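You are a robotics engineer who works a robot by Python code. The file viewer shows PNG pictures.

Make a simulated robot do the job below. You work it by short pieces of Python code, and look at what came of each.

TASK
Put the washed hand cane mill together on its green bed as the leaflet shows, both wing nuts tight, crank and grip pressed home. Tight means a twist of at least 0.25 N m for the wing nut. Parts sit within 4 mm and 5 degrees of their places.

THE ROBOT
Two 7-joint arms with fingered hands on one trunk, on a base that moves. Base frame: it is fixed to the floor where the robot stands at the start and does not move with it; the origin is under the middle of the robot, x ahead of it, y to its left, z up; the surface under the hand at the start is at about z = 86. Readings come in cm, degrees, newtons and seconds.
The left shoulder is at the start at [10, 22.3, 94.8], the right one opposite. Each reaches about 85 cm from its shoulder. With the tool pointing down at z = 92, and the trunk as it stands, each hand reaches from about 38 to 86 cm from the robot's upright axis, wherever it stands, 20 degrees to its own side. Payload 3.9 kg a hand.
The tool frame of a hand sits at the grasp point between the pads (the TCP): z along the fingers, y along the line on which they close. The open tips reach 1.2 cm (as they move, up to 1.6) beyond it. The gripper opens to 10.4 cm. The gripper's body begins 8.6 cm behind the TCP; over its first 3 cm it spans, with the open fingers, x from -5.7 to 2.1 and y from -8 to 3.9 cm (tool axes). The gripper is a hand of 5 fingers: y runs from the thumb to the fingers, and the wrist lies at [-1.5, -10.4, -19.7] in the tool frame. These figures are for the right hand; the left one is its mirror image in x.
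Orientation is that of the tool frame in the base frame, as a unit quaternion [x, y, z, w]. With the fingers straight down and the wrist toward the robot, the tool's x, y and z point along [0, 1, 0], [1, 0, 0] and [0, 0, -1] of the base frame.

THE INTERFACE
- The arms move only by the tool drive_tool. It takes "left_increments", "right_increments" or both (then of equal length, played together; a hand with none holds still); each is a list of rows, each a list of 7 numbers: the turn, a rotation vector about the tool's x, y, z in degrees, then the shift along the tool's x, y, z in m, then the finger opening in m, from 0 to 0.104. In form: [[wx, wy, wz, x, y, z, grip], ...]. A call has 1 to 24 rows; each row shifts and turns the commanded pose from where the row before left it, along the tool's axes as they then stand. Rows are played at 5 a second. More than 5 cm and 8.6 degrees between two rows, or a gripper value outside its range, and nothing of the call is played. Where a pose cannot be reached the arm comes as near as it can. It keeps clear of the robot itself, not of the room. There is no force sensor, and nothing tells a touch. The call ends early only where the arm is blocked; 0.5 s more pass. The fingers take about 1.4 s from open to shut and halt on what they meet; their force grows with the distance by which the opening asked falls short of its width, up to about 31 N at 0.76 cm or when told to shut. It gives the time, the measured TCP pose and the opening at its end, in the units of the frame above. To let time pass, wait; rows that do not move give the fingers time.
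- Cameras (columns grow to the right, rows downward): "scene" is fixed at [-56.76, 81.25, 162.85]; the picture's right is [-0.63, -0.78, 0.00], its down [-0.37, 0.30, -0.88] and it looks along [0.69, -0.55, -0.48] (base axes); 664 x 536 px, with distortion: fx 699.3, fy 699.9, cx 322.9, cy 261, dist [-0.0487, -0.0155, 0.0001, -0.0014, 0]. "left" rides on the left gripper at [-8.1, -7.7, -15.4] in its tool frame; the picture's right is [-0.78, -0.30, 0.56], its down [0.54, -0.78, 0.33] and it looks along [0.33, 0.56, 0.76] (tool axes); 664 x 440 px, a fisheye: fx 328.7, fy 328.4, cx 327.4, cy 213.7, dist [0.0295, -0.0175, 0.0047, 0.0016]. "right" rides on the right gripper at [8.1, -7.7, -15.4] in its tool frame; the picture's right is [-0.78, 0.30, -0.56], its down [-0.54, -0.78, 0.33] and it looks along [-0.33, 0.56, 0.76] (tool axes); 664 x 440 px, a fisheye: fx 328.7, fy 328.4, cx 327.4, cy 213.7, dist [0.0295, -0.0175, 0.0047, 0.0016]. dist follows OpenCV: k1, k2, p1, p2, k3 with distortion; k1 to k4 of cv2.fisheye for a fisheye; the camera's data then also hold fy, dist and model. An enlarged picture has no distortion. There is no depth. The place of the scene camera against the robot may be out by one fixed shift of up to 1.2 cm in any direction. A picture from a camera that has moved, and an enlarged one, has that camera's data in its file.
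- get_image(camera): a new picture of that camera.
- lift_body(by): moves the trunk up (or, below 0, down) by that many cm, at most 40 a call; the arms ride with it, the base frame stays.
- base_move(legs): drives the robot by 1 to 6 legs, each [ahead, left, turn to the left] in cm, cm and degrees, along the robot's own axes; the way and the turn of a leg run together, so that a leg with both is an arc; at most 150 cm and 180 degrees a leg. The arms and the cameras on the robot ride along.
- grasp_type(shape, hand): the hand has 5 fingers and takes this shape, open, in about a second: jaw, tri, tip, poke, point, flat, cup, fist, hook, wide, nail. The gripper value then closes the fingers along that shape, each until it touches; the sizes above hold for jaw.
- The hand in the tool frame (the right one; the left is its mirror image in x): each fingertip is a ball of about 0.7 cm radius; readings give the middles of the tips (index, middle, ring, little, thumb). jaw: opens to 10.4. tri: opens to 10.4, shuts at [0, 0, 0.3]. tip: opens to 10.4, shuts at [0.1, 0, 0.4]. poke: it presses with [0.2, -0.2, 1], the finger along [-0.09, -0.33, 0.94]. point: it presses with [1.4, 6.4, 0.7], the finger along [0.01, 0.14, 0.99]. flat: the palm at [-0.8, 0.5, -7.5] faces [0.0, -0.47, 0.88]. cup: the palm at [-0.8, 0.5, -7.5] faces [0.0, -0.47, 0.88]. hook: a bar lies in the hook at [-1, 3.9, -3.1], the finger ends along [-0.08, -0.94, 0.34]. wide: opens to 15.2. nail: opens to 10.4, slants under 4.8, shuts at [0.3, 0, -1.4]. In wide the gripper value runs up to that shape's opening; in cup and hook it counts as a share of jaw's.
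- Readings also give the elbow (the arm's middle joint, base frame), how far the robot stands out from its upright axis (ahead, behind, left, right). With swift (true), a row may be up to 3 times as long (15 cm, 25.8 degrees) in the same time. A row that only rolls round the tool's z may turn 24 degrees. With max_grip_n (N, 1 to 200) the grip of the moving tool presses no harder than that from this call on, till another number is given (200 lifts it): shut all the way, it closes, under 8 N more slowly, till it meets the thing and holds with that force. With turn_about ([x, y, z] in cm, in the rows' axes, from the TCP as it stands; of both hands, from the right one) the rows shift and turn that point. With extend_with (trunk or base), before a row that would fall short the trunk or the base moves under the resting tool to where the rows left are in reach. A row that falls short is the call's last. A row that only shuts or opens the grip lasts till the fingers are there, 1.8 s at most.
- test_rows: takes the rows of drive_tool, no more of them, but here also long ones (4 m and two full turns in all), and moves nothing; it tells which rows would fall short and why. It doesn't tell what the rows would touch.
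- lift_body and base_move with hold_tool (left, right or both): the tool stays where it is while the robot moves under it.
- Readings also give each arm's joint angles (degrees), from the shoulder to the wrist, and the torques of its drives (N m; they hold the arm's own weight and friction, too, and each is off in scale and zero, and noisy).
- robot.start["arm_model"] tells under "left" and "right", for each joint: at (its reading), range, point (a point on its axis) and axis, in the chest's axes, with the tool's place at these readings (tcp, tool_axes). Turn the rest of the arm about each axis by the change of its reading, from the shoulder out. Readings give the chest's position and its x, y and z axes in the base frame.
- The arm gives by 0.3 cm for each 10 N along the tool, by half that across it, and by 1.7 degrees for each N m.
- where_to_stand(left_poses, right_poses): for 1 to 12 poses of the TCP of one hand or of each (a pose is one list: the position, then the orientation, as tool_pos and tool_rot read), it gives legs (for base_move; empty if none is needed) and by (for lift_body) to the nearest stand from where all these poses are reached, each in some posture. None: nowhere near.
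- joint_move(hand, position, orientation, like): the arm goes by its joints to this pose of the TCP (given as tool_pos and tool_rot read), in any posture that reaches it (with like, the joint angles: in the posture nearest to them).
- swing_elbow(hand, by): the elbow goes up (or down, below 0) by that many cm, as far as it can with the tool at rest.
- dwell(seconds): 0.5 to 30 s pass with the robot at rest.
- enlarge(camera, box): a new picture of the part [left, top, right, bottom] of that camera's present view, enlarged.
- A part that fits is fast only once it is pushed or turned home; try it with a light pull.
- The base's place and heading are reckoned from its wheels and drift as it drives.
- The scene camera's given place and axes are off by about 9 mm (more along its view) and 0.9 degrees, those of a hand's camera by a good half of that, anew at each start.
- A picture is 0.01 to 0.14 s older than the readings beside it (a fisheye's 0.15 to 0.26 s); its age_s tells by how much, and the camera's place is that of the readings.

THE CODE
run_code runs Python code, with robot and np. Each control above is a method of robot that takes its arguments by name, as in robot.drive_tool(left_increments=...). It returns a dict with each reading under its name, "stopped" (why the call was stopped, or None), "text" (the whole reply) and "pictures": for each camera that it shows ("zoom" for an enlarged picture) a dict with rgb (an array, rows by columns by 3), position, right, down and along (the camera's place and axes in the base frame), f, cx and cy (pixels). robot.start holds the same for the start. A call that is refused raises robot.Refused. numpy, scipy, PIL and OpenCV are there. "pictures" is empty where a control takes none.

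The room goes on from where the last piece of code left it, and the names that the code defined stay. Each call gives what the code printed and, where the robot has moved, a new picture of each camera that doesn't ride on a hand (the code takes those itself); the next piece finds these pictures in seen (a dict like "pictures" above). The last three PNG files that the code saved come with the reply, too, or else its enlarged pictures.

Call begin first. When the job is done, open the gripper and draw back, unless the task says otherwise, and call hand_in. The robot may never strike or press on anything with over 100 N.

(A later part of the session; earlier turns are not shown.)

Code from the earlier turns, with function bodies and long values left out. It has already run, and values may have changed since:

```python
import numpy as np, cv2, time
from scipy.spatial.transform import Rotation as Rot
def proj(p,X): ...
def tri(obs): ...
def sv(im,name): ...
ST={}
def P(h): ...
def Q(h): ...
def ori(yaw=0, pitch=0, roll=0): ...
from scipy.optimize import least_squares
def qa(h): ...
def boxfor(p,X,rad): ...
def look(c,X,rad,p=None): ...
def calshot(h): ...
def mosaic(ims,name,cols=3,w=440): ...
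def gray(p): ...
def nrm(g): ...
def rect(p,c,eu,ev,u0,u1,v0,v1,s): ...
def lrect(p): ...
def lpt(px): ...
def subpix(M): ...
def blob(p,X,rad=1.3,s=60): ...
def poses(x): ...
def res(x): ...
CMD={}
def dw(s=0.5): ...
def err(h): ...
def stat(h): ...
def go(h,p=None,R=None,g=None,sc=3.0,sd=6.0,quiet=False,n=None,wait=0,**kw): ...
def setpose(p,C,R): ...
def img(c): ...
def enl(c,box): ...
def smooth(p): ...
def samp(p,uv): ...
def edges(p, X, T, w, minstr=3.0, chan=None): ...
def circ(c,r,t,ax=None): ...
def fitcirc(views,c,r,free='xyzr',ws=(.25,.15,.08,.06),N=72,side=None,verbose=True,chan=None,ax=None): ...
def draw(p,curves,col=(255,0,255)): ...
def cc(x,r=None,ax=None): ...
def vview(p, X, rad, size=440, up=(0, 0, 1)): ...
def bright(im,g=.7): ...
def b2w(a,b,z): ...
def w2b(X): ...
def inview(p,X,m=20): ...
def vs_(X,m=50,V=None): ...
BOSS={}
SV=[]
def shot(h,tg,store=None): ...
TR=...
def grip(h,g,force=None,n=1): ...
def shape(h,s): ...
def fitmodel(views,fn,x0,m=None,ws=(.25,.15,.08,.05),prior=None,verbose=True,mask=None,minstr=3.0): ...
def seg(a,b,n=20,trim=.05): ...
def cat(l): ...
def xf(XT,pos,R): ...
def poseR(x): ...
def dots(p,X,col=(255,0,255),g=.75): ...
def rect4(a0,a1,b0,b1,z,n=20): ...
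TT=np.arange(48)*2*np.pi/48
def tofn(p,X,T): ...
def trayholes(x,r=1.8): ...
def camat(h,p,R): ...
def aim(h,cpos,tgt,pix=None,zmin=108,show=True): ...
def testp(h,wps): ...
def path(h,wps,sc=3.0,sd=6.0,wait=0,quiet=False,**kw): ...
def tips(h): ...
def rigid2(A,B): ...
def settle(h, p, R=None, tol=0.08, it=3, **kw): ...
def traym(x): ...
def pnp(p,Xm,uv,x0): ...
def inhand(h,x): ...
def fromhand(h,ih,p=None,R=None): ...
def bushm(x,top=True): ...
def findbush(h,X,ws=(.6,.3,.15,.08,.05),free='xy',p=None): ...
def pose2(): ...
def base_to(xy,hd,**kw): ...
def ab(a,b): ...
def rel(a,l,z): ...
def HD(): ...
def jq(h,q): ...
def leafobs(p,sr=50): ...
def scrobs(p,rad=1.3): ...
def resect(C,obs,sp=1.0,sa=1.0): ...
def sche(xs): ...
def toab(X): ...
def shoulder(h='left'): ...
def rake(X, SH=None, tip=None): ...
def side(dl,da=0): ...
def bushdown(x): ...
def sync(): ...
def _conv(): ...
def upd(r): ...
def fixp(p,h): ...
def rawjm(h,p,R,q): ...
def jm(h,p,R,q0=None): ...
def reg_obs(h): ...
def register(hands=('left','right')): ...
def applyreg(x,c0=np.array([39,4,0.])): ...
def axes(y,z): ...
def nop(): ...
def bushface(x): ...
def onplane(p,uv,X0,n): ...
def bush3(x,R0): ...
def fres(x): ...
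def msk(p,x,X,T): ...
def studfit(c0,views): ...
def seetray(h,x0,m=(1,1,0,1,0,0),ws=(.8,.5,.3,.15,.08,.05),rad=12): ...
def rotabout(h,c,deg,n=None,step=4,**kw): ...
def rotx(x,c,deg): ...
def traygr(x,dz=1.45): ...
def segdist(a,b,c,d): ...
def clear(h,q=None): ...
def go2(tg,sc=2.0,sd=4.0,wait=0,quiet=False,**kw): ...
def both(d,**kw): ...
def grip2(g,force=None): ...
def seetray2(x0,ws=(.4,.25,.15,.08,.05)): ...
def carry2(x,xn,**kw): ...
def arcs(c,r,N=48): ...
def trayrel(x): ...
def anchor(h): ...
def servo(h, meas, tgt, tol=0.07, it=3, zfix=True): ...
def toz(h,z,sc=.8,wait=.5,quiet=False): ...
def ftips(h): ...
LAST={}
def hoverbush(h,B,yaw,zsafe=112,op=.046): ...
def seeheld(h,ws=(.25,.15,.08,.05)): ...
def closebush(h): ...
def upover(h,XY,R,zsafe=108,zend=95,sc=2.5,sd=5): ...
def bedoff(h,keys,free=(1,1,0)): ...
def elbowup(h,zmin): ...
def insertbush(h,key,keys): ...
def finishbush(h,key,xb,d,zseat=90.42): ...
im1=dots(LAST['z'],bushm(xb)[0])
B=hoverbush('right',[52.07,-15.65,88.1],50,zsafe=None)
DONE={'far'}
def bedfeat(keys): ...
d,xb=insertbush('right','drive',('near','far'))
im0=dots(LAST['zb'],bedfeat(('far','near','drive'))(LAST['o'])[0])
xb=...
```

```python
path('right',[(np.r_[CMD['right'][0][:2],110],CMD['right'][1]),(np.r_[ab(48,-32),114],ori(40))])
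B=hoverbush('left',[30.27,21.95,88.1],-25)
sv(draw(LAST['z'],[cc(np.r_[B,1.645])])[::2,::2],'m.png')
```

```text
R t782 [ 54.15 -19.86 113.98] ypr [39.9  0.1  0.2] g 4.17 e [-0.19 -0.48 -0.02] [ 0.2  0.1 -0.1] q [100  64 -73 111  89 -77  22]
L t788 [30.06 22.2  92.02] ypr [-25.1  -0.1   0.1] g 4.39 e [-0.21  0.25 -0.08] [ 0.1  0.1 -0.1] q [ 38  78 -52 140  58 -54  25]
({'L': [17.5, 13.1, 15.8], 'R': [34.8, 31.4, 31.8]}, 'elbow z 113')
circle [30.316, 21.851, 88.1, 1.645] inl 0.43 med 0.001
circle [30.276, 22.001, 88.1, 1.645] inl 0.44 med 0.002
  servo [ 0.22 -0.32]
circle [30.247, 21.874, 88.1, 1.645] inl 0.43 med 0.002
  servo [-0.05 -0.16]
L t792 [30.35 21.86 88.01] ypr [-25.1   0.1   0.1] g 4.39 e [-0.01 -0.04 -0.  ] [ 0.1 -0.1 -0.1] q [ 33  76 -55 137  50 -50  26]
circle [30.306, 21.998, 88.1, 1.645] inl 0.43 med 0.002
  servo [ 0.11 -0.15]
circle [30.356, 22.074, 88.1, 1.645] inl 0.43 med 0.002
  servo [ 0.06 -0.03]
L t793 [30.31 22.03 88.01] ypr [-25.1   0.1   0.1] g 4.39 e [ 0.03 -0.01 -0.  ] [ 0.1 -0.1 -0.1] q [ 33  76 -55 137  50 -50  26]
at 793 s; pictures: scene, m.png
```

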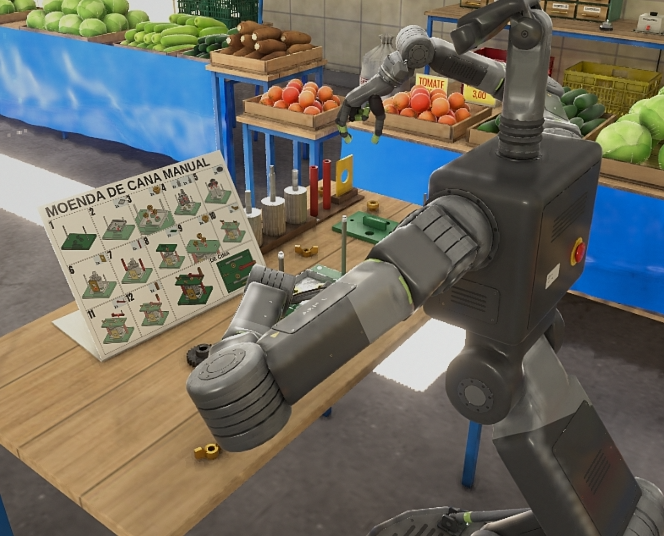

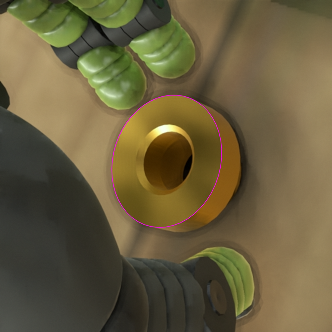

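```python
xb=closebush('left')
upover('left',BOSS['near'],ori(-10),zend=97); elbowup('left',116); toz('left',94); print(clear('left'))
d,xb=insertbush('left','near',('drive','far')); print(clear('left'))
im0=dots(LAST['zb'],bedfeat(('far','near','drive'))(LAST['o'])[0])
if d[2]>.2 and np.linalg.norm(d[:2])<.15:
    xb=finishbush('left','near',xb,d); DONE.add('near')
mosaic([im0,dots(LAST['z'],bushm(xb)[0])],'m.png',2,450)
```

```text
2.72 [[-0.9, 2.21, 0.36], [0.9, 2.05, 0.43], [0.04, -2.02, 0.34]]
fit [30.332, 21.906, 89.641, 0.0, 0.487, -1.308] inl 0.83 med 0.004
in hand [-0.09  0.09 -0.05] 2.71
L t804 [35.9   5.91 97.13] ypr [-10.2  -0.    0.2] g 2.65 e [0.17 0.2  0.13] [ 0.2 -0.  -0.2] q [ 72  35 -77 138  45 -92  72]
({'L': [12.0, 7.9, 10.6], 'R': [20.3, 15.6, 17.4]}, 'elbow z 111')
elbow [ 23.12  39.28 116.15]
L t807 [35.8   5.8  93.81] ypr [-10.3  -0.1   0.1] g 2.65 e [ 0.07  0.09 -0.07] [ 0.1  0.1 -0.3] q [ 80  36 -92 137  41 -83  80]
({'L': [10.6, 6.2, 8.9], 'R': [18.8, 14.5, 16.1]}, 'elbow z 114')
fit [0.088, 0.007, -0.168] inl 0.53 med 0.004
fit [35.919, 5.457, 93.88, 0.0, -0.37, -0.119] inl 0.82 med 0.004
fit [-0.038, 0.176, -0.136] inl 0.59 med 0.004
fit [35.63, 6.014, 91.993, 0.0, -0.286, -0.134] inl 0.81 med 0.004
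  off [ 0.05 -0.13 -0.6 ]
fit [0.092, 0.015, -0.037] inl 0.60 med 0.005
fit [35.727, 5.644, 92.066, 0.0, -0.333, -0.088] inl 0.81 med 0.004
  off [ 0.09  0.08 -0.58]
fit [0.03, 0.079, -0.129] inl 0.53 med 0.004
fit [35.831, 5.832, 91.961, 0.0, 0.591, -0.798] inl 0.81 med 0.005
  off [-0.05 -0.02 -0.56]
L t812 [35.77  6.01 90.91] ypr [-10.1  -0.    0. ] g 2.68 e [0.03 0.09 0.06] [ 0.   0.  -0.1] q [ 77  37 -96 136  35 -81  80]
fit [0.143, 0.097, -0.082] inl 0.56 med 0.004
fit [35.88, 5.864, 91.045, 0.0, 0.782, -1.014] inl 0.79 med 0.004
  off [ 0.02 -0.03  0.4 ] [[-0.9, 2.21, 0.36], [0.89, 2.17, 0.43], [0.04, -2.02, 0.34]]
({'L': [9.1, 5.3, 8.0], 'R': [18.0, 14.3, 15.6]}, 'elbow z 112')
L t814 [35.66  5.97 90.31] ypr [-10.1  -0.    0. ] g 2.74 e [-0.08  0.1   0.2 ] [ 0.   0.  -0.1] q [ 76  37 -96 136  34 -80  80]
fit [35.797, 5.737, 90.27, 0.0, 0.083, -0.222] inl 0.85 med 0.004
at 818 s; pictures: scene, m.png
```

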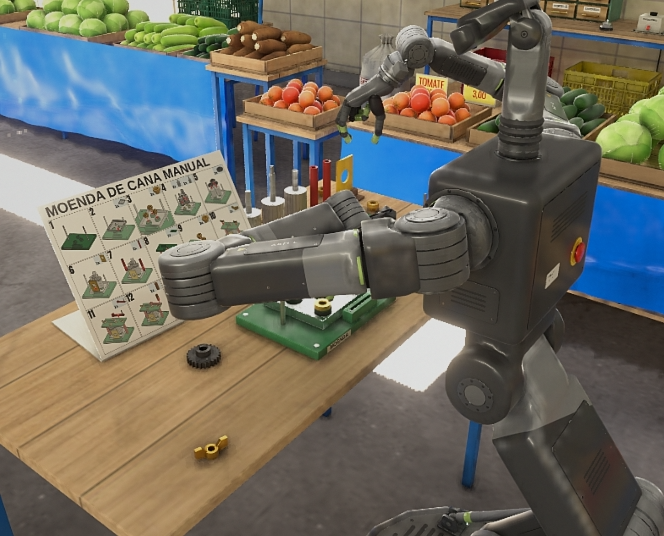

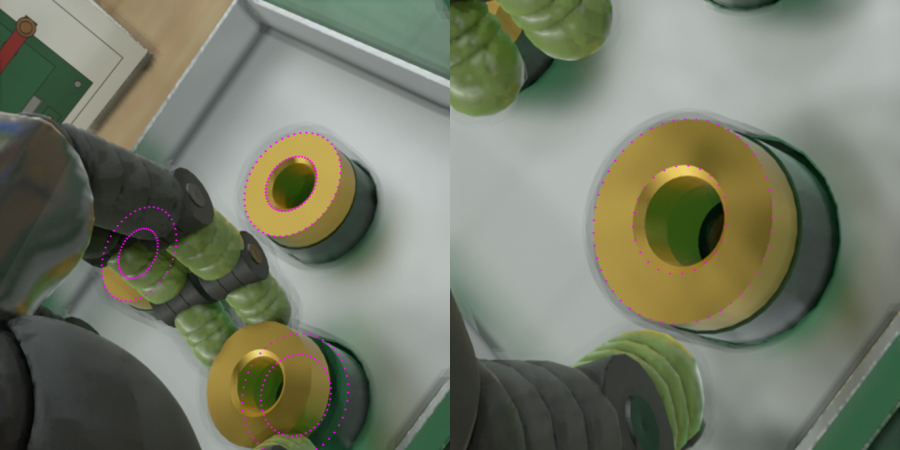

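```python
path('left',[(np.r_[CMD['left'][0][:2],110],CMD['left'][1]),(np.r_[ab(40,28),114],ori(-20))])
def clicks(items):
    return tri([(p,np.array(uv,float)) for p,uv in items])
va=vview(SV[2]['z']['r2'],TR['r2'][0],10,500); vb=vview(SV[5]['z']['r2'],TR['r2'][0],10,500)
for nm,ua,ub in (('r1 tip',(70,87),(38,137)),('r2 tip',(238,133),(246,91)),('r3 tip',(433,319),(475,211)),('r2 top',(239,274),(247,279)),('r2 shoulder',(238,168),(246,135)),('bushA',(403,273),(357,305))):
    print(nm,clicks([(va,ua),(vb,ub)]))
nop()
```

```text
L t823 [ 32.    36.89 113.89] ypr [-19.7   0.   -0.2] g 4.21 e [-0.    0.01 -0.11] [-0.2  0.   0.3] q [ 90  87 -60 115 104 -79  -2]
r1 tip (array([ 69.87,   0.09, 101.24]), [0.063, 0.063])
r2 tip (array([ 71.97,  -8.08, 104.78]), [0.065, 0.065])
r3 tip (array([ 74.02, -16.38, 101.27]), [0.083, 0.083])
r2 top (array([71.79, -8.24, 96.13]), [0.04, 0.04])
r2 shoulder (array([ 71.9 ,  -8.14, 102.95]), [0.049, 0.049])
bushA (array([81.41, -8.84, 87.57]), [0.096, 0.096])
at 823 s; pictures: scene, n.png
```

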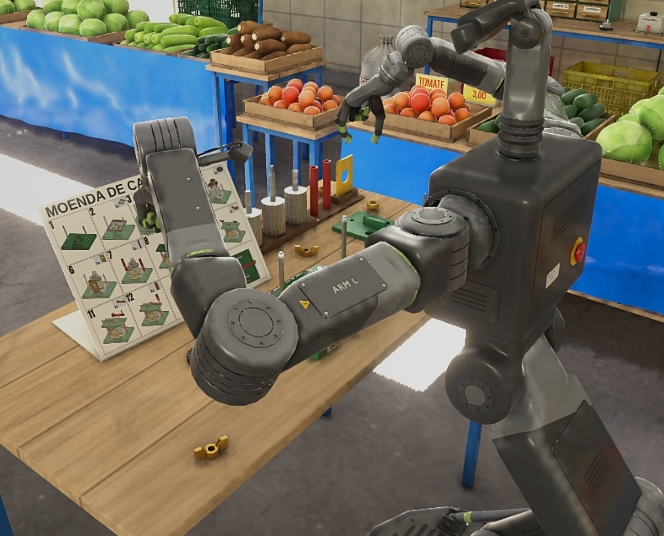

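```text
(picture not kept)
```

```python
lib9='''
def fitv(views,fn,x0,m=None,ws=(.25,.15,.08,.05),prior=None,verbose=True,minstr=3.0):
    # fn(x,p) -> points, tangents (may depend on the view)
    x=np.array(x0,float); m=np.ones(len(x),bool) if m is None else np.array(m,bool)
    for w in ws:
        D=[]; tot=0
        for p in views:
            X,T=fn(x,p); tot+=len(X); e,n,ok,ppc=edges(p,X,T,w,minstr)
            if ok.sum()>3: D.append((p,ok,e[ok],n[ok],ppc[ok]))
        if not D: print('no edges'); fitv.inl=0; return x
        def raw(xx): return np.concatenate([((proj(p,fn(xx,p)[0][ok])-e)*n).sum(1)/ppc for p,ok,e,n,ppc in D])
        def f(y):
            xx=x.copy(); xx[m]=y; r=raw(xx); c=w/5; r=np.sign(r)*np.sqrt(np.log1p((r/c)**2))*c/.03
            if prior is not None: r=np.r_[r,((xx-np.array(x0))/np.array(prior))[m]]
            return r
        x[m]=least_squares(f,x[m]).x
    r=raw(x); fitv.inl=(abs(r)<.03).sum()/tot
    if verbose: print('fit',np.round(x,2).tolist(),'inl %.2f'%fitv.inl,'med %.3f'%np.median(abs(r)))
    return x
def axis_of(x): 
    n=np.array([np.tan(np.radians(x[3])),np.tan(np.radians(x[4])),1.]); return n/np.linalg.norm(n)
def sil(p,c,n,r,h0,h1,N=16):
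    d=p['position']-c; d=d-n*(d@n); L=np.linalg.norm(d); d/=L; e=np.cross(n,d); s=min(r/L,.99); o=[r*(s*d+sg*np.sqrt(1-s*s)*e) for sg in (-1,1)]
    return cat([seg(c+k+n*h0,c+k+n*h1,N) for k in o])
def arc(p,c,n,r,side=0,N=32,half=85):
    # side 1: far half, -1: near half, 0: all
    d=c-p['position']; d=d-n*(d@n); d/=np.linalg.norm(d); e=np.cross(n,d)
    t=np.arange(N)*2*np.pi/N if side==0 else np.radians(np.linspace(-half,half,N))+(0 if side>0 else np.pi)
    return c+r*(np.outer(np.cos(t),d)+np.outer(np.sin(t),e)), np.outer(-np.sin(t),d)+np.outer(np.cos(t),e)
'''
open('lib9.py','w').write(lib9); exec(lib9)
RD={'r':2.75,'rs':.6,'hb':8.0,'hs':5.1}
def rollerm(x,p,rb=None,rs=None,hs=None):
    c=np.array(x[:3]); n=axis_of(x); rb=rb or RD['r']; rs=rs or RD['rs']; hs=hs or RD['hs']
    return cat([arc(p,c,n,rb,0,72),sil(p,c,n,rb,-7.5,-.3),sil(p,c,n,rs,.3,hs-.3),arc(p,c,n,rs,-1,12),arc(p,c+n*hs,n,rs-.12,1,12)])
V3=[d['z'][k] for d in SV for k in ('r3',) if k in d['z'] and d is not SV[0] and d is not SV[4]]
x3=fitv(V3,lambda x,p:rollerm(x,p,x[5],x[6],x[7]),[74.0,-16.4,96.3,0,0,2.75,.6,5.1],ws=(.3,.2,.12,.08))
grip('right',.03,force=200)
path('right',[([72,-17,114],ori(30)),([74,-16.4,106],ori(30))],wait=.6); print(ST['right_elbow'])
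z=look('right',[74,-16.4,95],9); zs=look('scene',[74,-16.4,95],9)
x3b=fitv([z],lambda x,p:rollerm(x,p,x[5],x[6],x[7]),x3,[1,1,1,1,1,0,0,0],ws=(.3,.2,.12,.08))
mosaic([dots(V3[1],rollerm(x3,V3[1],*x3[5:])[0]),dots(z,rollerm(x3b,z,*x3[5:])[0]),dots(zs,rollerm(x3b,zs,*x3[5:])[0])],'m.png',3,560)
```

```text
fit [73.99, -16.32, 96.07, 0.53, 0.35, 2.78, 0.69, 5.27] inl 0.40 med 0.021
R t828 [ 74.08 -16.29 105.81] ypr [29.9  0.  -0.3] g 2.79 e [ 0.08  0.11 -0.19] [-0.2 -0.1 -0.1] q [ 92  38 -76  64  78 -66   9]
[ 41.21 -39.78 119.52]
fit [74.03, -16.27, 96.39, 0.12, -0.03, 2.78, 0.69, 5.27] inl 0.62 med 0.006
at 828 s; pictures: scene, m.png
```

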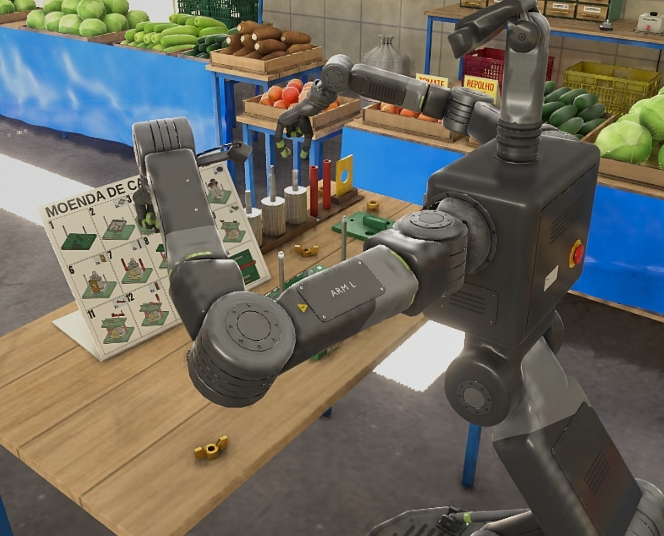

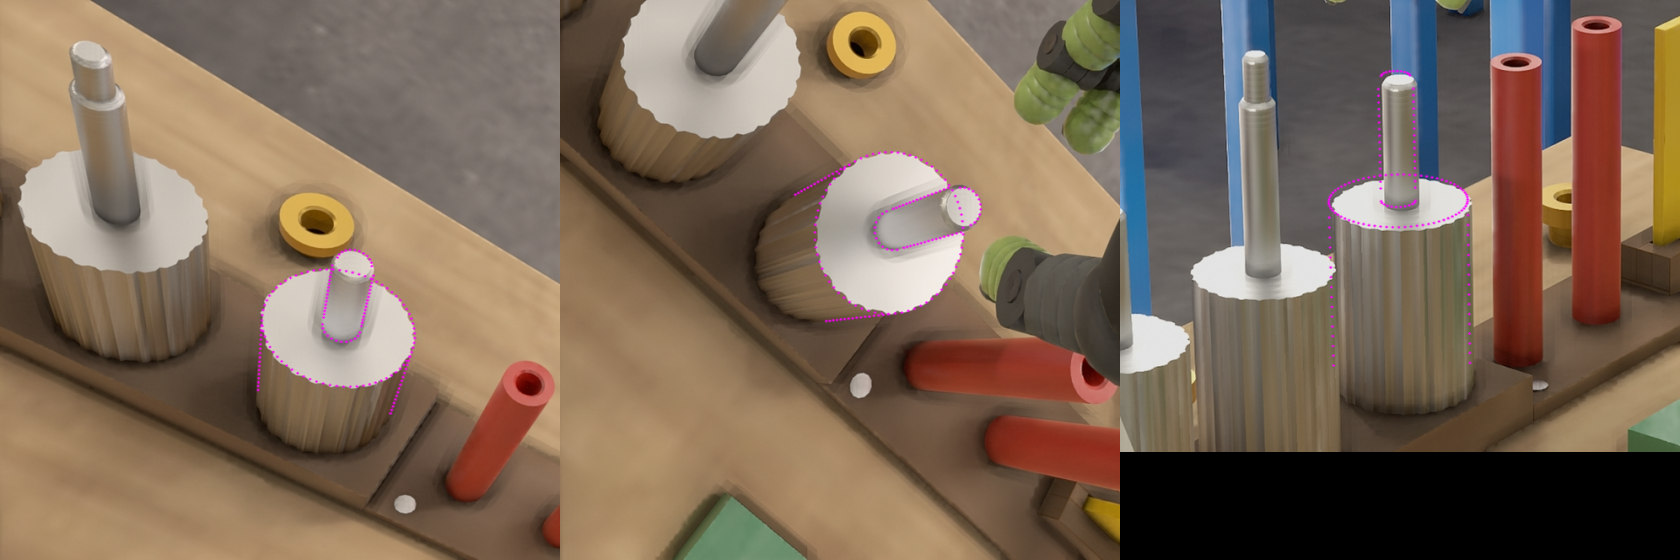

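```python
RD.update(r=2.78,rs=.69,hs=5.27)
def seeroller(h,x0,m=(1,1,1,1,1),ws=(.3,.2,.12,.08),hs=None,cams=None,prior=None):
    zz=[look(c,np.array(x0[:3])+[0,0,-1.5],8.5) for c in (cams or [h])]; LAST['zz']=zz; LAST['hs']=hs
    return fitv(zz,lambda x,p:rollerm(x,p,hs=hs),x0,m,ws=ws,prior=prior)
def showroller(x,w=500): mosaic([dots(z,rollerm(x,z,hs=LAST['hs'])[0]) for z in LAST['zz']],'m.png',len(LAST['zz']),w)
xr=np.r_[x3b[:2],96.3,0,0]
def mr():
    global xr
    xr=seeroller('right',xr,(1,1,0,0,0),hs=HS); return np.r_[xr[:2],P('right')[2]]
HS=None
toz('right',102.5); servo('right',mr,[0,.12],tol=.15,it=1)
toz('right',99.3); servo('right',mr,[0,.12],tol=.08,it=2)
tq0=np.array(ST['right_joint torques'])
grip('right',.005,force=4); dw(); print(ST['right_grip_width'],ftips('right'))
grip('right',.005,force=12); dw(); print(ST['right_grip_width'],ftips('right'))
go('right',CMD['right'][0]+[0,0,.9],sc=.3,wait=.5); print(ST['right_grip_width'],ftips('right'),np.array(ST['right_joint torques'])-tq0)
x1=seeroller('right',xr+[0,0,.7,0,0]); print(Q('right').inv().apply(x1[:3]-P('right')))
dw(6); x1=seeroller('right',x1); print(Q('right').inv().apply(x1[:3]-P('right')),ST['right_grip_width'],ftips('right'))
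z=look('right',P('right'),4); zs=look('scene',x1[:3],9)
mosaic([dots(LAST['zz'][0],rollerm(x1,LAST['zz'][0])[0]),bright(z['rgb']),bright(zs['rgb'])],'m.png',3,500)
```

```text
R t830 [ 73.9  -16.55 102.72] ypr [29.9  0.  -0.3] g 2.79 e [-0.1  -0.15  0.03] [-0.2 -0.1 -0.1] q [ 89  40 -78  66  77 -62  10]
fit [74.0, -16.23, 96.3, 0.0, 0.0] inl 0.62 med 0.014
  servo [0.23 0.13]
fit [73.89, -16.24, 96.3, 0.0, 0.0] inl 0.64 med 0.005
  servo [ 0.1  -0.25]
R t833 [ 73.88 -16.15  99.38] ypr [29.9  0.  -0.3] g 2.79 e [-0.11  0.02  0.1 ] [-0.2 -0.1 -0.1] q [ 86  40 -78  67  76 -59  11]
fit [73.9, -16.23, 96.3, 0.0, 0.0] inl 0.65 med 0.006
  servo [-0.08 -0.14]
fit [73.87, -16.3, 96.3, 0.0, 0.0] inl 0.59 med 0.006
  servo [-0.02 -0.06]
0.61 [[0.94, 1.0, 0.4], [-0.9, 1.13, 0.37], [0.01, -1.1, 0.32]]
0.56 [[0.94, 1.0, 0.4], [-0.9, 1.13, 0.37], [0.01, -1.1, 0.32]]
R t838 [ 73.93 -16.34 100.22] ypr [29.9 -0.  -0.2] g 0.65 e [ 0.01 -0.05  0.04] [-0.2 -0.  -0.1] q [ 86  40 -77  67  76 -60  11]
0.65 [[0.94, 1.0, 0.4], [-0.9, 1.13, 0.37], [0.1, -1.2, 0.32]] [ 2.51  0.28  1.16 -0.12 -0.07  0.19 -0.01]
fit [74.05, -16.4, 96.32, 0.1, -0.42] inl 0.51 med 0.006
[-0.1   0.08  3.9 ]
fit [74.07, -16.42, 96.27, 0.23, -0.37] inl 0.48 med 0.005
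[-0.13  0.1   3.96] 0.66 [[0.94, 1.0, 0.4], [-0.9, 1.13, 0.37], [-0.02, -1.0, 0.3]]
at 844 s; pictures: scene, m.png
```

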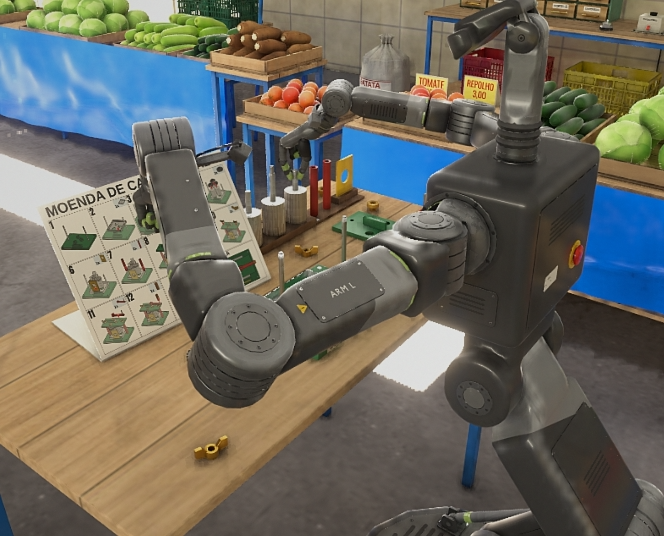

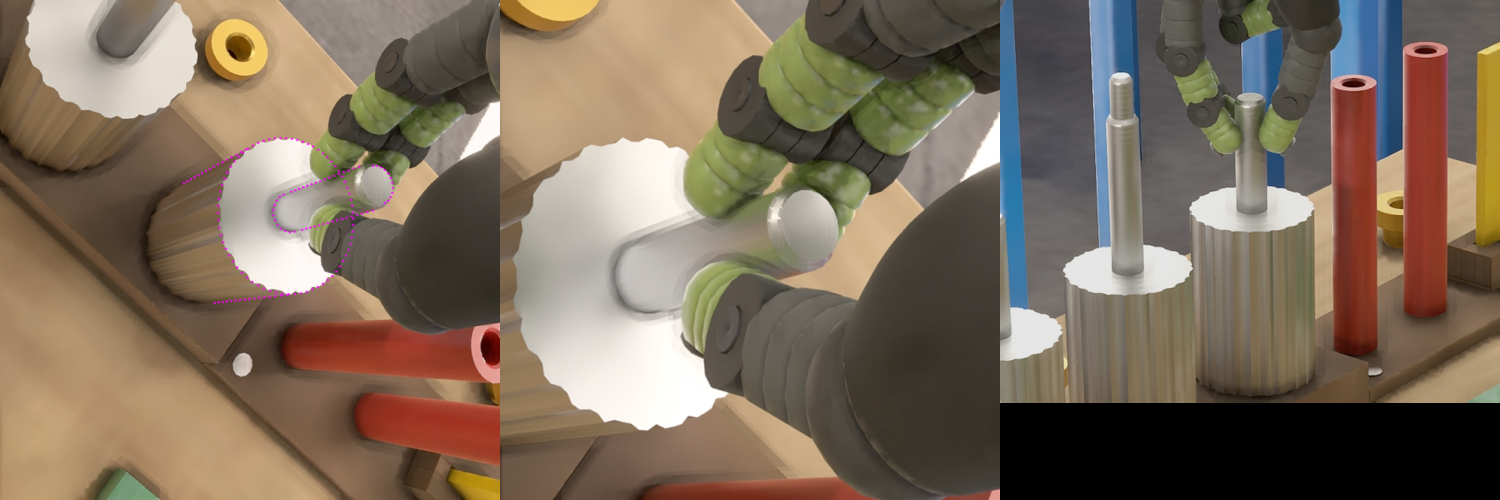

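```python
grip('right',.016); toz('right',99.0)
grip('right',.005,force=12); grip('right',0,force=12); dw(1); print(ST['right_grip_width'],ftips('right'))
tq0=np.array(ST['right_joint torques'])
go('right',CMD['right'][0]+[0,0,.9],sc=.3,wait=.5); print(ST['right_grip_width'],ftips('right'),np.array(ST['right_joint torques'])-tq0)
x1=seeroller('right',xr+[0,0,.5,0,0],ws=(.5,.3,.2,.12,.08)); print(Q('right').inv().apply(x1[:3]-P('right')))
dw(6); x1=seeroller('right',x1); print(Q('right').inv().apply(x1[:3]-P('right')),ST['right_grip_width'],ftips('right'))
z=look('right',P('right'),4); zs=look('scene',x1[:3],9)
mosaic([dots(LAST['zz'][0],rollerm(x1,LAST['zz'][0])[0]),bright(z['rgb']),bright(zs['rgb'])],'m.png',3,500)
```

```text
R t847 [ 73.99 -16.43  99.07] ypr [29.9  0.1 -0.1] g 1.53 e [ 0.07 -0.14  0.18] [-0.1 -0.1 -0.1] q [ 85  40 -78  66  75 -59  11]
0.92 [[0.91, 1.0, 0.25], [-0.97, 0.88, 0.19], [-0.03, -0.97, 0.15]]
R t852 [ 74.01 -16.35  99.93] ypr [29.8 -0.1 -0.3] g 0.81 e [ 0.09 -0.06  0.14] [-0.3 -0.1 -0.2] q [ 86  40 -77  67  76 -60  11]
0.81 [[0.9, 1.04, 0.3], [-0.95, 1.03, 0.32], [-0.11, -0.92, 0.2]] [2.82 0.31 1.92 0.28 0.04 0.28 0.05]
fit [74.1, -16.36, 97.15, 1.35, 0.41] inl 0.59 med 0.007
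[-0.04  0.08  2.78]
fit [74.03, -16.29, 97.12, 1.12, -0.45] inl 0.54 med 0.010
[0.07 0.05 2.8 ] 0.72 [[0.9, 1.04, 0.3], [-0.92, 0.9, 0.22], [0.02, -0.93, 0.18]]
at 858 s; pictures: scene, m.png
```

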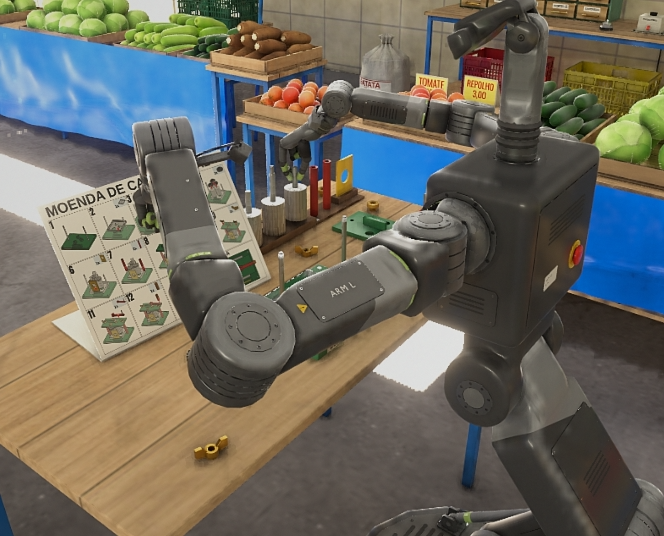

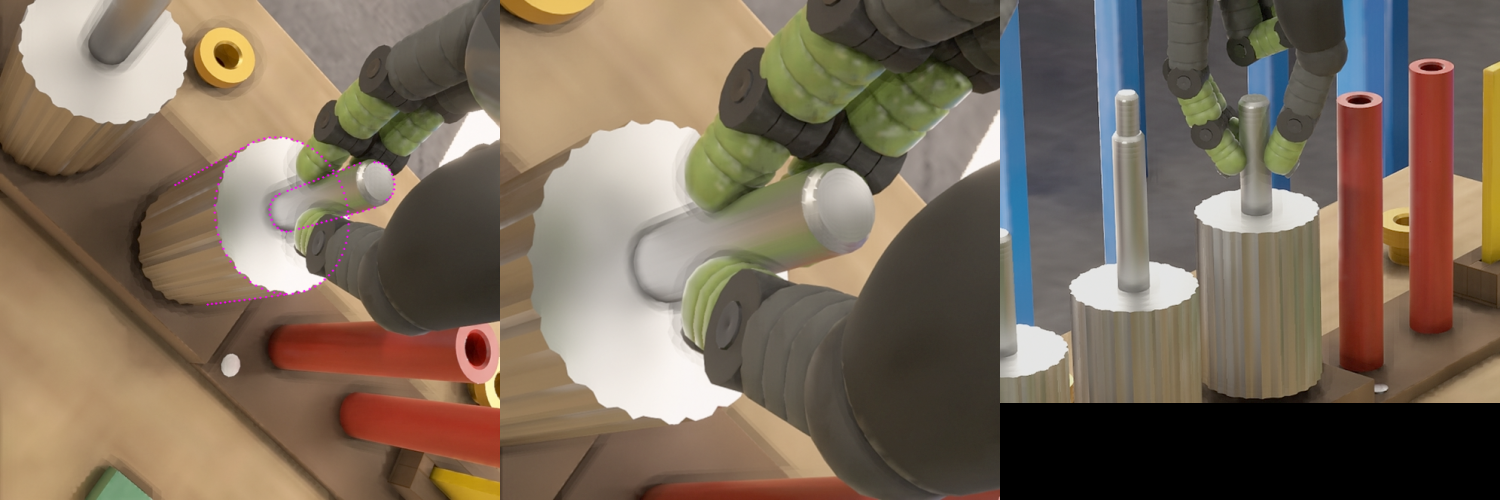

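```python
dw(8); x1=seeroller('right',x1); print(Q('right').inv().apply(x1[:3]-P('right')),ST['right_grip_width'],ftips('right'))
go('right',CMD['right'][0]+[0,0,4],sc=.6,wait=1)
x1=seeroller('right',x1+[0,0,4,0,0]); print(Q('right').inv().apply(x1[:3]-P('right')),ST['right_grip_width'],ftips('right'))
zs=look('scene',x1[:3]-[0,0,5],9); zl=look('left',x1[:3]-[0,0,5],9)
mosaic([dots(LAST['zz'][0],rollerm(x1,LAST['zz'][0])[0]),dots(zs,rollerm(x1,zs)[0])],'m.png',2,560)
```

```text
fit [74.05, -16.37, 97.07, 0.71, -0.17] inl 0.52 med 0.007
[-0.03  0.04  2.84] 0.32 [[0.83, 0.88, 0.41], [-0.99, 0.92, 0.44], [-0.09, -0.98, 0.34]]
R t868 [ 73.88 -16.24 103.8 ] ypr [30.1  0.1 -0.1] g 0.31 e [-0.04  0.05  0.01] [-0.1 -0.1  0.1] q [ 90  39 -77  66  77 -64  11]
fit [73.76, -16.19, 100.83, 2.37, -0.84] inl 0.57 med 0.005
[ 0.11 -0.08  2.96] 0.31 [[0.91, 0.82, 0.39], [-0.83, 0.9, 0.42], [-0.09, -0.98, 0.34]]
at 868 s; pictures: scene, m.png
```

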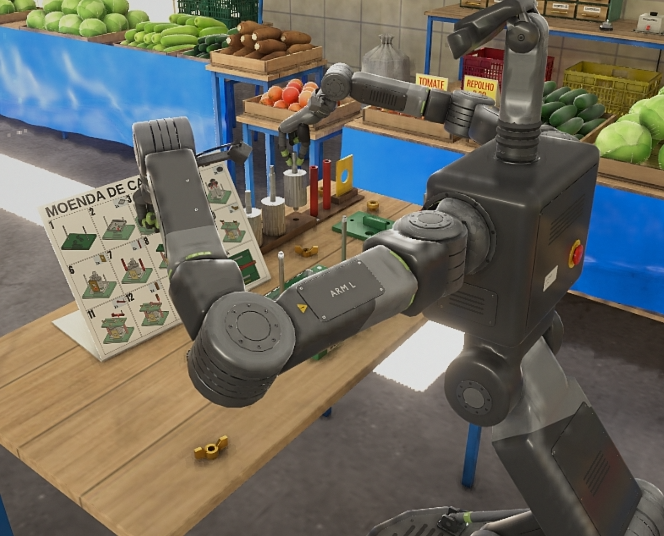

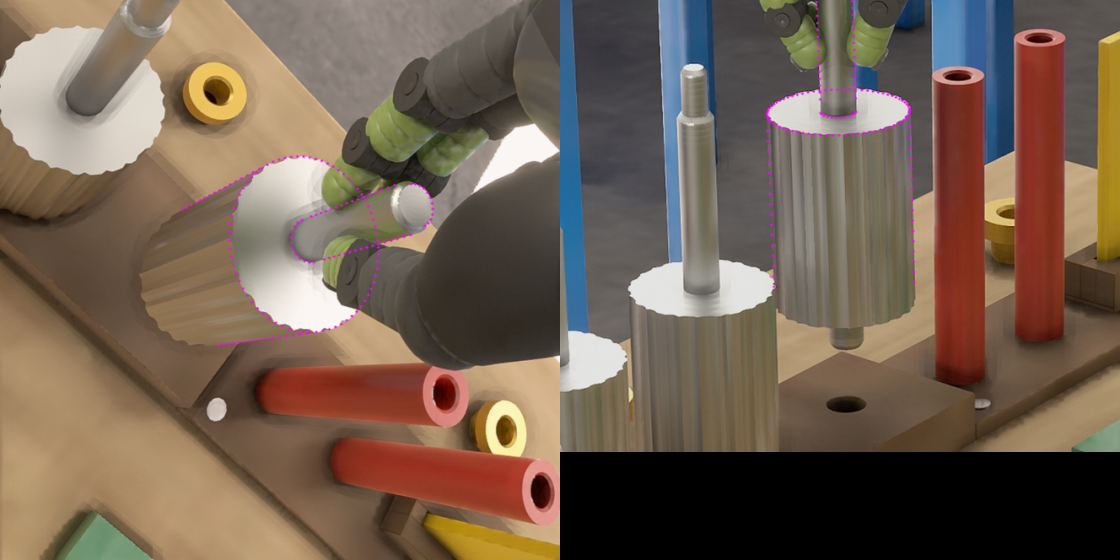

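```python
IHr=Q('right').inv().apply(x1[:3]-P('right'))
def carryroller(key,yaw,via):
    R=ori(yaw); wps=[(np.r_[CMD['right'][0][:2],106.3],CMD['right'][1])]+[(np.r_[ab(*v),106.3],R) for v in via]+[(np.r_[BOSS[key][:2],106.3],R)]
    path('right',wps,sc=1.5,sd=3,wait=1); print(ST['right_elbow'],ftips('right'))
path('left',[(np.r_[ab(42,22),110],ori(-10))],quiet=True)
carryroller('far',34,[(57,-31),(49,-12)])
x0=np.r_[P('right')+Q('right').apply(IHr),x1[3:]]
xa=seeroller('right',x0); xl_=seeroller('left',xa); zl=LAST['zz'][0]; xj=seeroller('right',xa,cams=['right','left']); zs=look('scene',xj[:3]-[0,0,5],9)
mosaic([dots(z,np.vstack([rollerm(xj,z)[0],bedfeat(('far','near','drive'))([0,0,-.07])[0]])) for z in LAST['zz']+[zs]],'m.png',3,520)
```

```text
R t879 [ 42.77   7.31 106.47] ypr [34.  -0.2  0.1] g 0.43 e [-0.13 -0.2   0.17] [ 0.   0.3 -0. ] q [ 96  19 -81 114  63 -88  74]
[ 43.58 -28.61 121.85] [[0.87, 1.01, 0.33], [-0.87, 0.85, 0.38], [-0.1, -0.98, 0.32]]
fit [42.87, 7.4, 103.61, 3.76, -0.5] inl 0.57 med 0.008
fit [42.68, 7.49, 103.46, 3.39, -0.49] inl 0.62 med 0.010
fit [42.75, 7.42, 103.39, 3.32, -0.44] inl 0.49 med 0.018
at 879 s; pictures: scene, m.png
```

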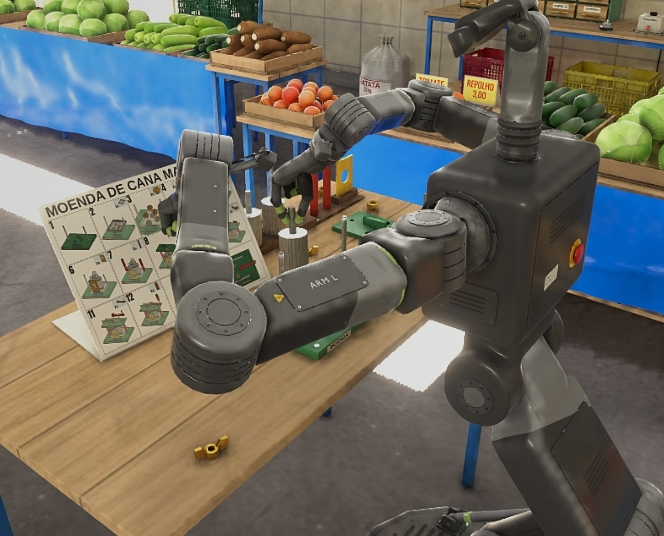

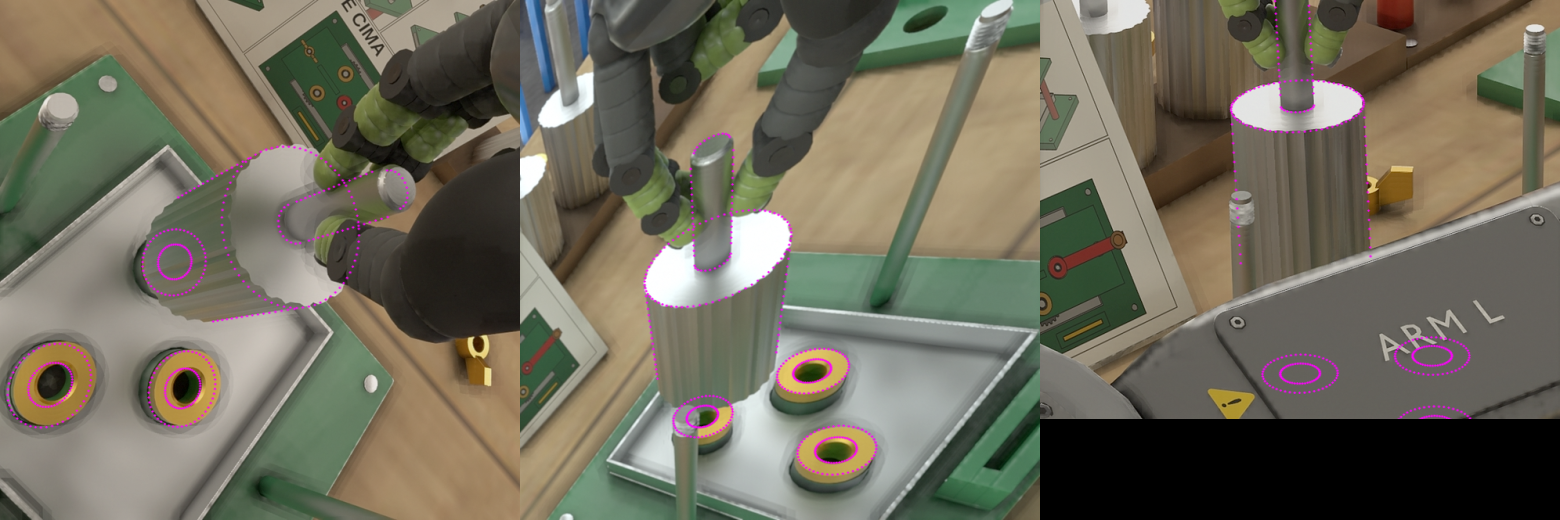

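```python
def shifted(z,o): 
    q=dict(z); q['position']=z['position']-np.asarray(o); return q
def bedviews(X,keys,cams=('right','left'),rad=9.5,feat=None):
    out=[]
    for c in cams:
        z=look(c,X,rad); o=fitmodel([z],feat or bedfeat(keys),[0,0,0],(1,1,1),ws=(.3,.2,.1,.06),prior=[.15,.15,.15],verbose=False); print('  ',c,'bed off',o,'%.2f'%fitmodel.inl)
        out.append(shifted(z,o))
    return out
def measroller(key,x0,keys,hs=None):
    zz=bedviews(np.r_[BOSS[key][:2],96.5],keys); LAST['zz']=zz; LAST['hs']=hs
    x=fitv(zz,lambda x,p:rollerm(x,p,hs=hs),x0,ws=(.35,.2,.12,.08)); tip=x[:3]-axis_of(x)*10.1
    d=np.r_[BOSS[key][:2],90.39]-tip; print('  tip off',d); return x,d
def upright(h,x,dtip,L=10.1,k=1.0,**kw):
    # turn the hand so that the part stands upright, and move its tip by dtip
    n=axis_of(x); D=Rot.from_rotvec(k*np.cross(n,[0,0,1])); tip=x[:3]-n*L
    p1=D.apply(CMD[h][0]-tip)+tip+dtip; go(h,p1,D*CMD[h][1],sc=.5,sd=1.5,wait=.7,quiet=True,**kw)
    n2=D.apply(n); return np.r_[tip+dtip+n2*L,np.degrees(np.arctan(n2[:2]/n2[2]))]
path('left',[(np.r_[ab(39,22),108],ori(-10))],quiet=True,wait=.5)
x,d=measroller('far',xj,('near','drive'))
x=upright('right',x,d+[0,0,.6])
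for i in range(3):
    x,d=measroller('far',x,('near','drive'))
    if np.linalg.norm(d[:2])<.1: break
    x=upright('right',x,np.r_[d[:2]*.9,d[2]+.5],k=.7)
showroller(x)
```

```text
right bed off [ 0.18 -0.03  0.2 ] 0.77
   left bed off [0.02 0.25 0.03] 0.69
fit [42.61, 7.42, 103.42, 2.56, -0.48] inl 0.61 med 0.009
  tip off [ 0.75 -0.   -2.94]
   right bed off [0.08 0.17 0.04] 0.79
   left bed off [0.03 0.24 0.01] 0.70
fit [43.0, 7.62, 101.04, 0.89, -0.19] inl 0.60 med 0.009
  tip off [ 0.06 -0.15 -0.55]
   right bed off [0.15 0.15 0.04] 0.80
   left bed off [0.03 0.25 0.02] 0.70
fit [42.95, 7.48, 100.92, 0.23, -0.0] inl 0.59 med 0.010
  tip off [-0.    0.02 -0.43]
at 885 s; pictures: scene, m.png
```

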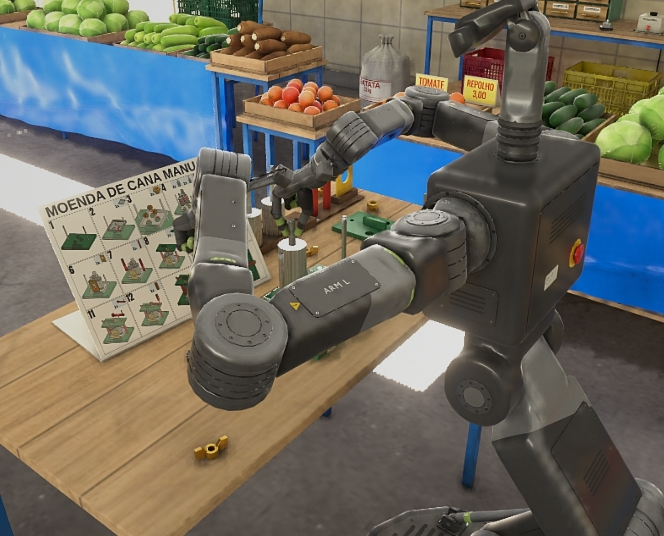

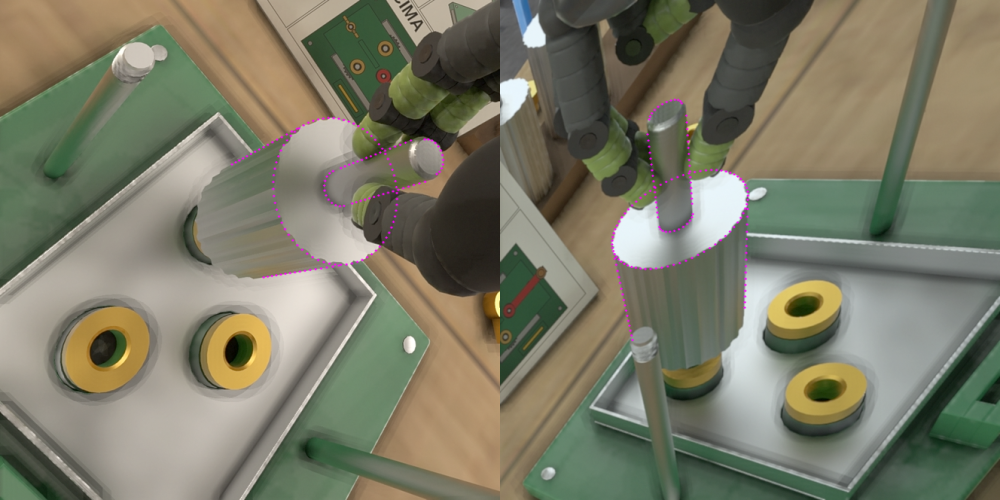

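```python
def lowerroller(key,x,d,keys,hs=None):
    go('right',CMD['right'][0]+[0,0,d[2]-.7],sc=.2,wait=.5,quiet=True)
    x,d=measroller(key,x+[0,0,d[2]-.7,0,0],keys,hs); print(Q('right').inv().apply(x[:3]-P('right')))
    if d[2]<.45: print('not in'); return x,d
    go('right',CMD['right'][0]+np.r_[(BOSS[key][:2]-x[:2])*.8,98.4-x[2]],sc=.25,wait=.5,quiet=True)
    x,d=measroller(key,np.r_[BOSS[key][:2],98.4,0,0],keys,hs); print(Q('right').inv().apply(x[:3]-P('right')))
    return x,d
x,d=lowerroller('far',x,d,('near','drive')); showroller(x)
```

```text
right bed off [ 0.01 -0.01 -0.01] 0.82
   left bed off [0.03 0.24 0.01] 0.70
fit [42.93, 7.48, 99.91, 0.13, 0.86] inl 0.56 med 0.009
  tip off [-0.    0.17  0.58]
[ 0.12 -0.14  3.02]
   right bed off [ 0.05  0.09 -0.13] 0.70
   left bed off [0.03 0.24 0.01] 0.70
fit [42.97, 7.53, 98.4, 0.48, 0.62] inl 0.56 med 0.010
  tip off [0.02 0.08 2.09]
[ 0.18 -0.12  3.  ]
at 889 s; pictures: scene, m.png
```

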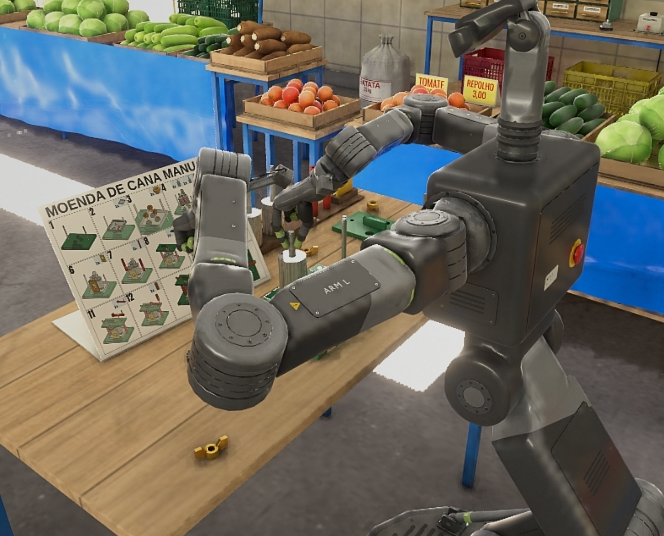

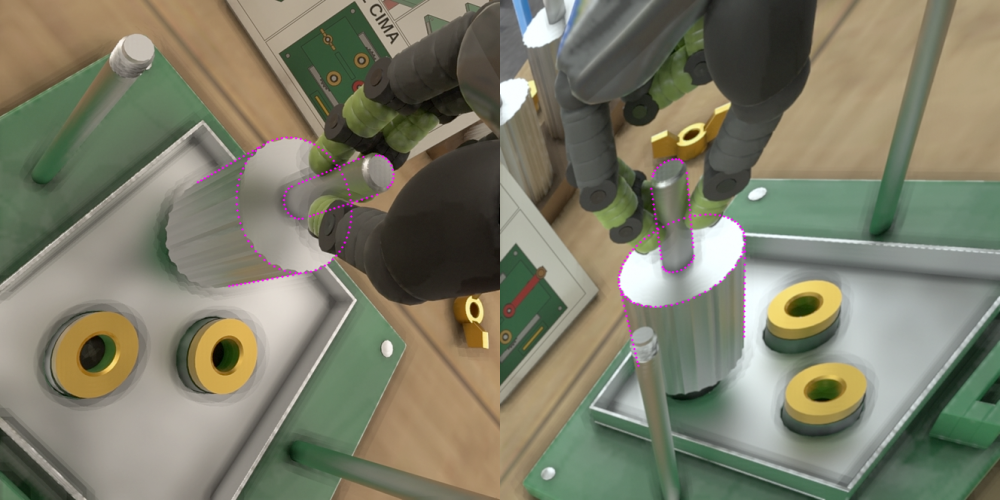

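```python
def releaseroller(key,x,keys,hs=None):
    grip('right',.022,force=200); dw(); go('right',CMD['right'][0]+[0,0,(hs or 5.3)+.5],sc=1,wait=.5,quiet=True)
    x,d=measroller(key,x,keys,hs); return x
x=releaseroller('far',x,('near','drive')); im1=dots(LAST['zz'][1],rollerm(x,LAST['zz'][1])[0]); ROL={'far':x}
def pickroller(xy,yaw,zg,hs=None):
    global xr,HS
    HS=hs; top=96.3+(hs or 5.3); xr=np.r_[xy,96.3,0,0]; R=ori(yaw)
    path('right',[(np.r_[CMD['right'][0][:2],111],CMD['right'][1]),(np.r_[xy,111],R),(np.r_[xy,top+2.0],R)],wait=.5); print(ST['right_elbow'])
    servo('right',mr,[0,.1],tol=.2,it=1); toz('right',zg); servo('right',mr,[0,.1],tol=.1,it=2)
def liftroller():
    grip('right',.005,force=12); grip('right',0,force=12); dw(1); print(ST['right_grip_width'],ftips('right'))
    go('right',CMD['right'][0]+[0,0,1],sc=.3,wait=.5,quiet=True)
    x1=seeroller('right',xr+[0,0,.8,0,0],ws=(.5,.3,.2,.12,.08),hs=HS); print(Q('right').inv().apply(x1[:3]-P('right'))); return x1
pickroller([69.87,.1],30,99.0)
mosaic([im1,dots(LAST['zz'][0],rollerm(xr,LAST['zz'][0])[0])],'m.png',2,450)
```

```text
right bed off [0.21 0.19 0.01] 0.82
   left bed off [0.03 0.25 0.01] 0.72
fit [42.94, 7.46, 98.35, 0.16, -0.13] inl 0.72 med 0.009
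  tip off [-0.01  0.02  2.14]
R t900 [ 69.92   0.09 103.54] ypr [30.1  0.  -0.3] g 2.15 e [ 0.05 -0.01 -0.06] [-0.2 -0.1  0.1] q [ 90  22 -79  66  67 -66  29]
[ 43.59 -30.3  118.72]
fit [69.85, 0.21, 96.3, 0.0, 0.0] inl 0.71 med 0.003
  servo [ 0.14 -0.1 ]
R t902 [69.89 -0.02 99.11] ypr [30.1  0.  -0.3] g 2.15 e [ 0.02 -0.12  0.05] [-0.2 -0.1  0.1] q [ 86  22 -80  67  64 -63  30]
fit [69.73, 0.18, 96.3, 0.0, 0.0] inl 0.61 med 0.004
  servo [ 0.25 -0.13]
fit [69.78, 0.13, 96.3, 0.0, 0.0] inl 0.66 med 0.004
  servo [-0.02  0.02]
at 903 s; pictures: scene, m.png
```

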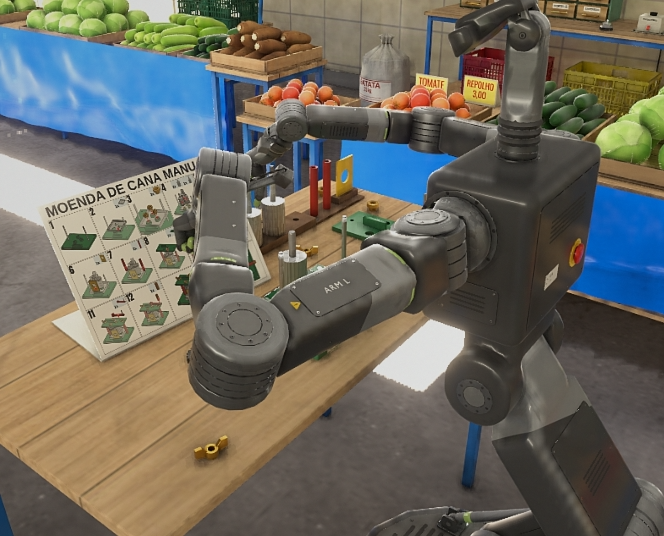

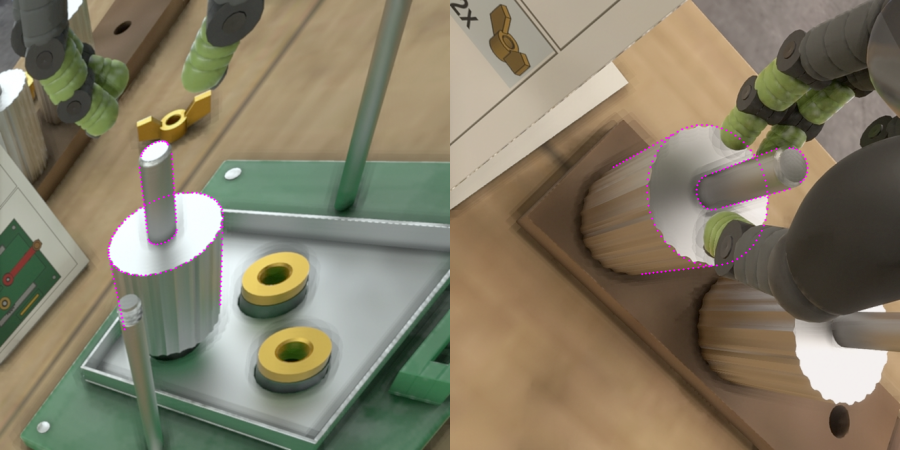

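```python
x1=liftroller()
if x1[2]>96.8:
    go('right',CMD['right'][0]+[0,0,3],sc=.6,quiet=True)
    IHr=Q('right').inv().apply(x1[:3]-P('right')+[0,0,3])
    carryroller('near',34,[(56,-19),(46,-12),(41.2,-10.4),(37,-7.5)])
    x0=np.r_[P('right')+Q('right').apply(IHr),2,0]
    x=seeroller('right',x0,ws=(.5,.3,.2,.12,.08))
    SCRF=lambda x:cat([circ(BOSS['drive']+[x[0],x[1],x[2]+.97],1.645,TT),circ(BOSS['drive']+[x[0],x[1],x[2]+.97],.87,TT)])
    x,d=measroller('near',x,('drive',)); showroller(x)
```

```text
0.84 [[0.89, 1.06, 0.33], [-0.78, 1.22, 0.36], [-0.07, -1.02, 0.25]]
fit [69.88, 0.2, 96.9, 1.18, 0.22] inl 0.63 med 0.006
[-0.03  0.19  3.16]
R t918 [ 35.65   5.64 106.53] ypr [34.   0.1 -0.1] g 0.74 e [-0.08 -0.07  0.23] [-0.1 -0.1 -0. ] q [ 97  16 -79 127  64 -96  87]
[ 43.47 -27.26 122.43] [[0.84, 0.85, 0.45], [-0.96, 1.08, 0.38], [0.03, -0.86, 0.14]]
fit [35.93, 5.52, 103.42, 1.35, 1.41] inl 0.57 med 0.006
   right bed off [-0.19  0.07 -0.11] 0.09
   left bed off [ 0.04  0.15 -0.04] 0.08
fit [35.86, 5.53, 103.42, 1.61, 1.0] inl 0.42 med 0.019
  tip off [ 0.16  0.35 -2.94]
at 918 s; pictures: scene, m.png
```

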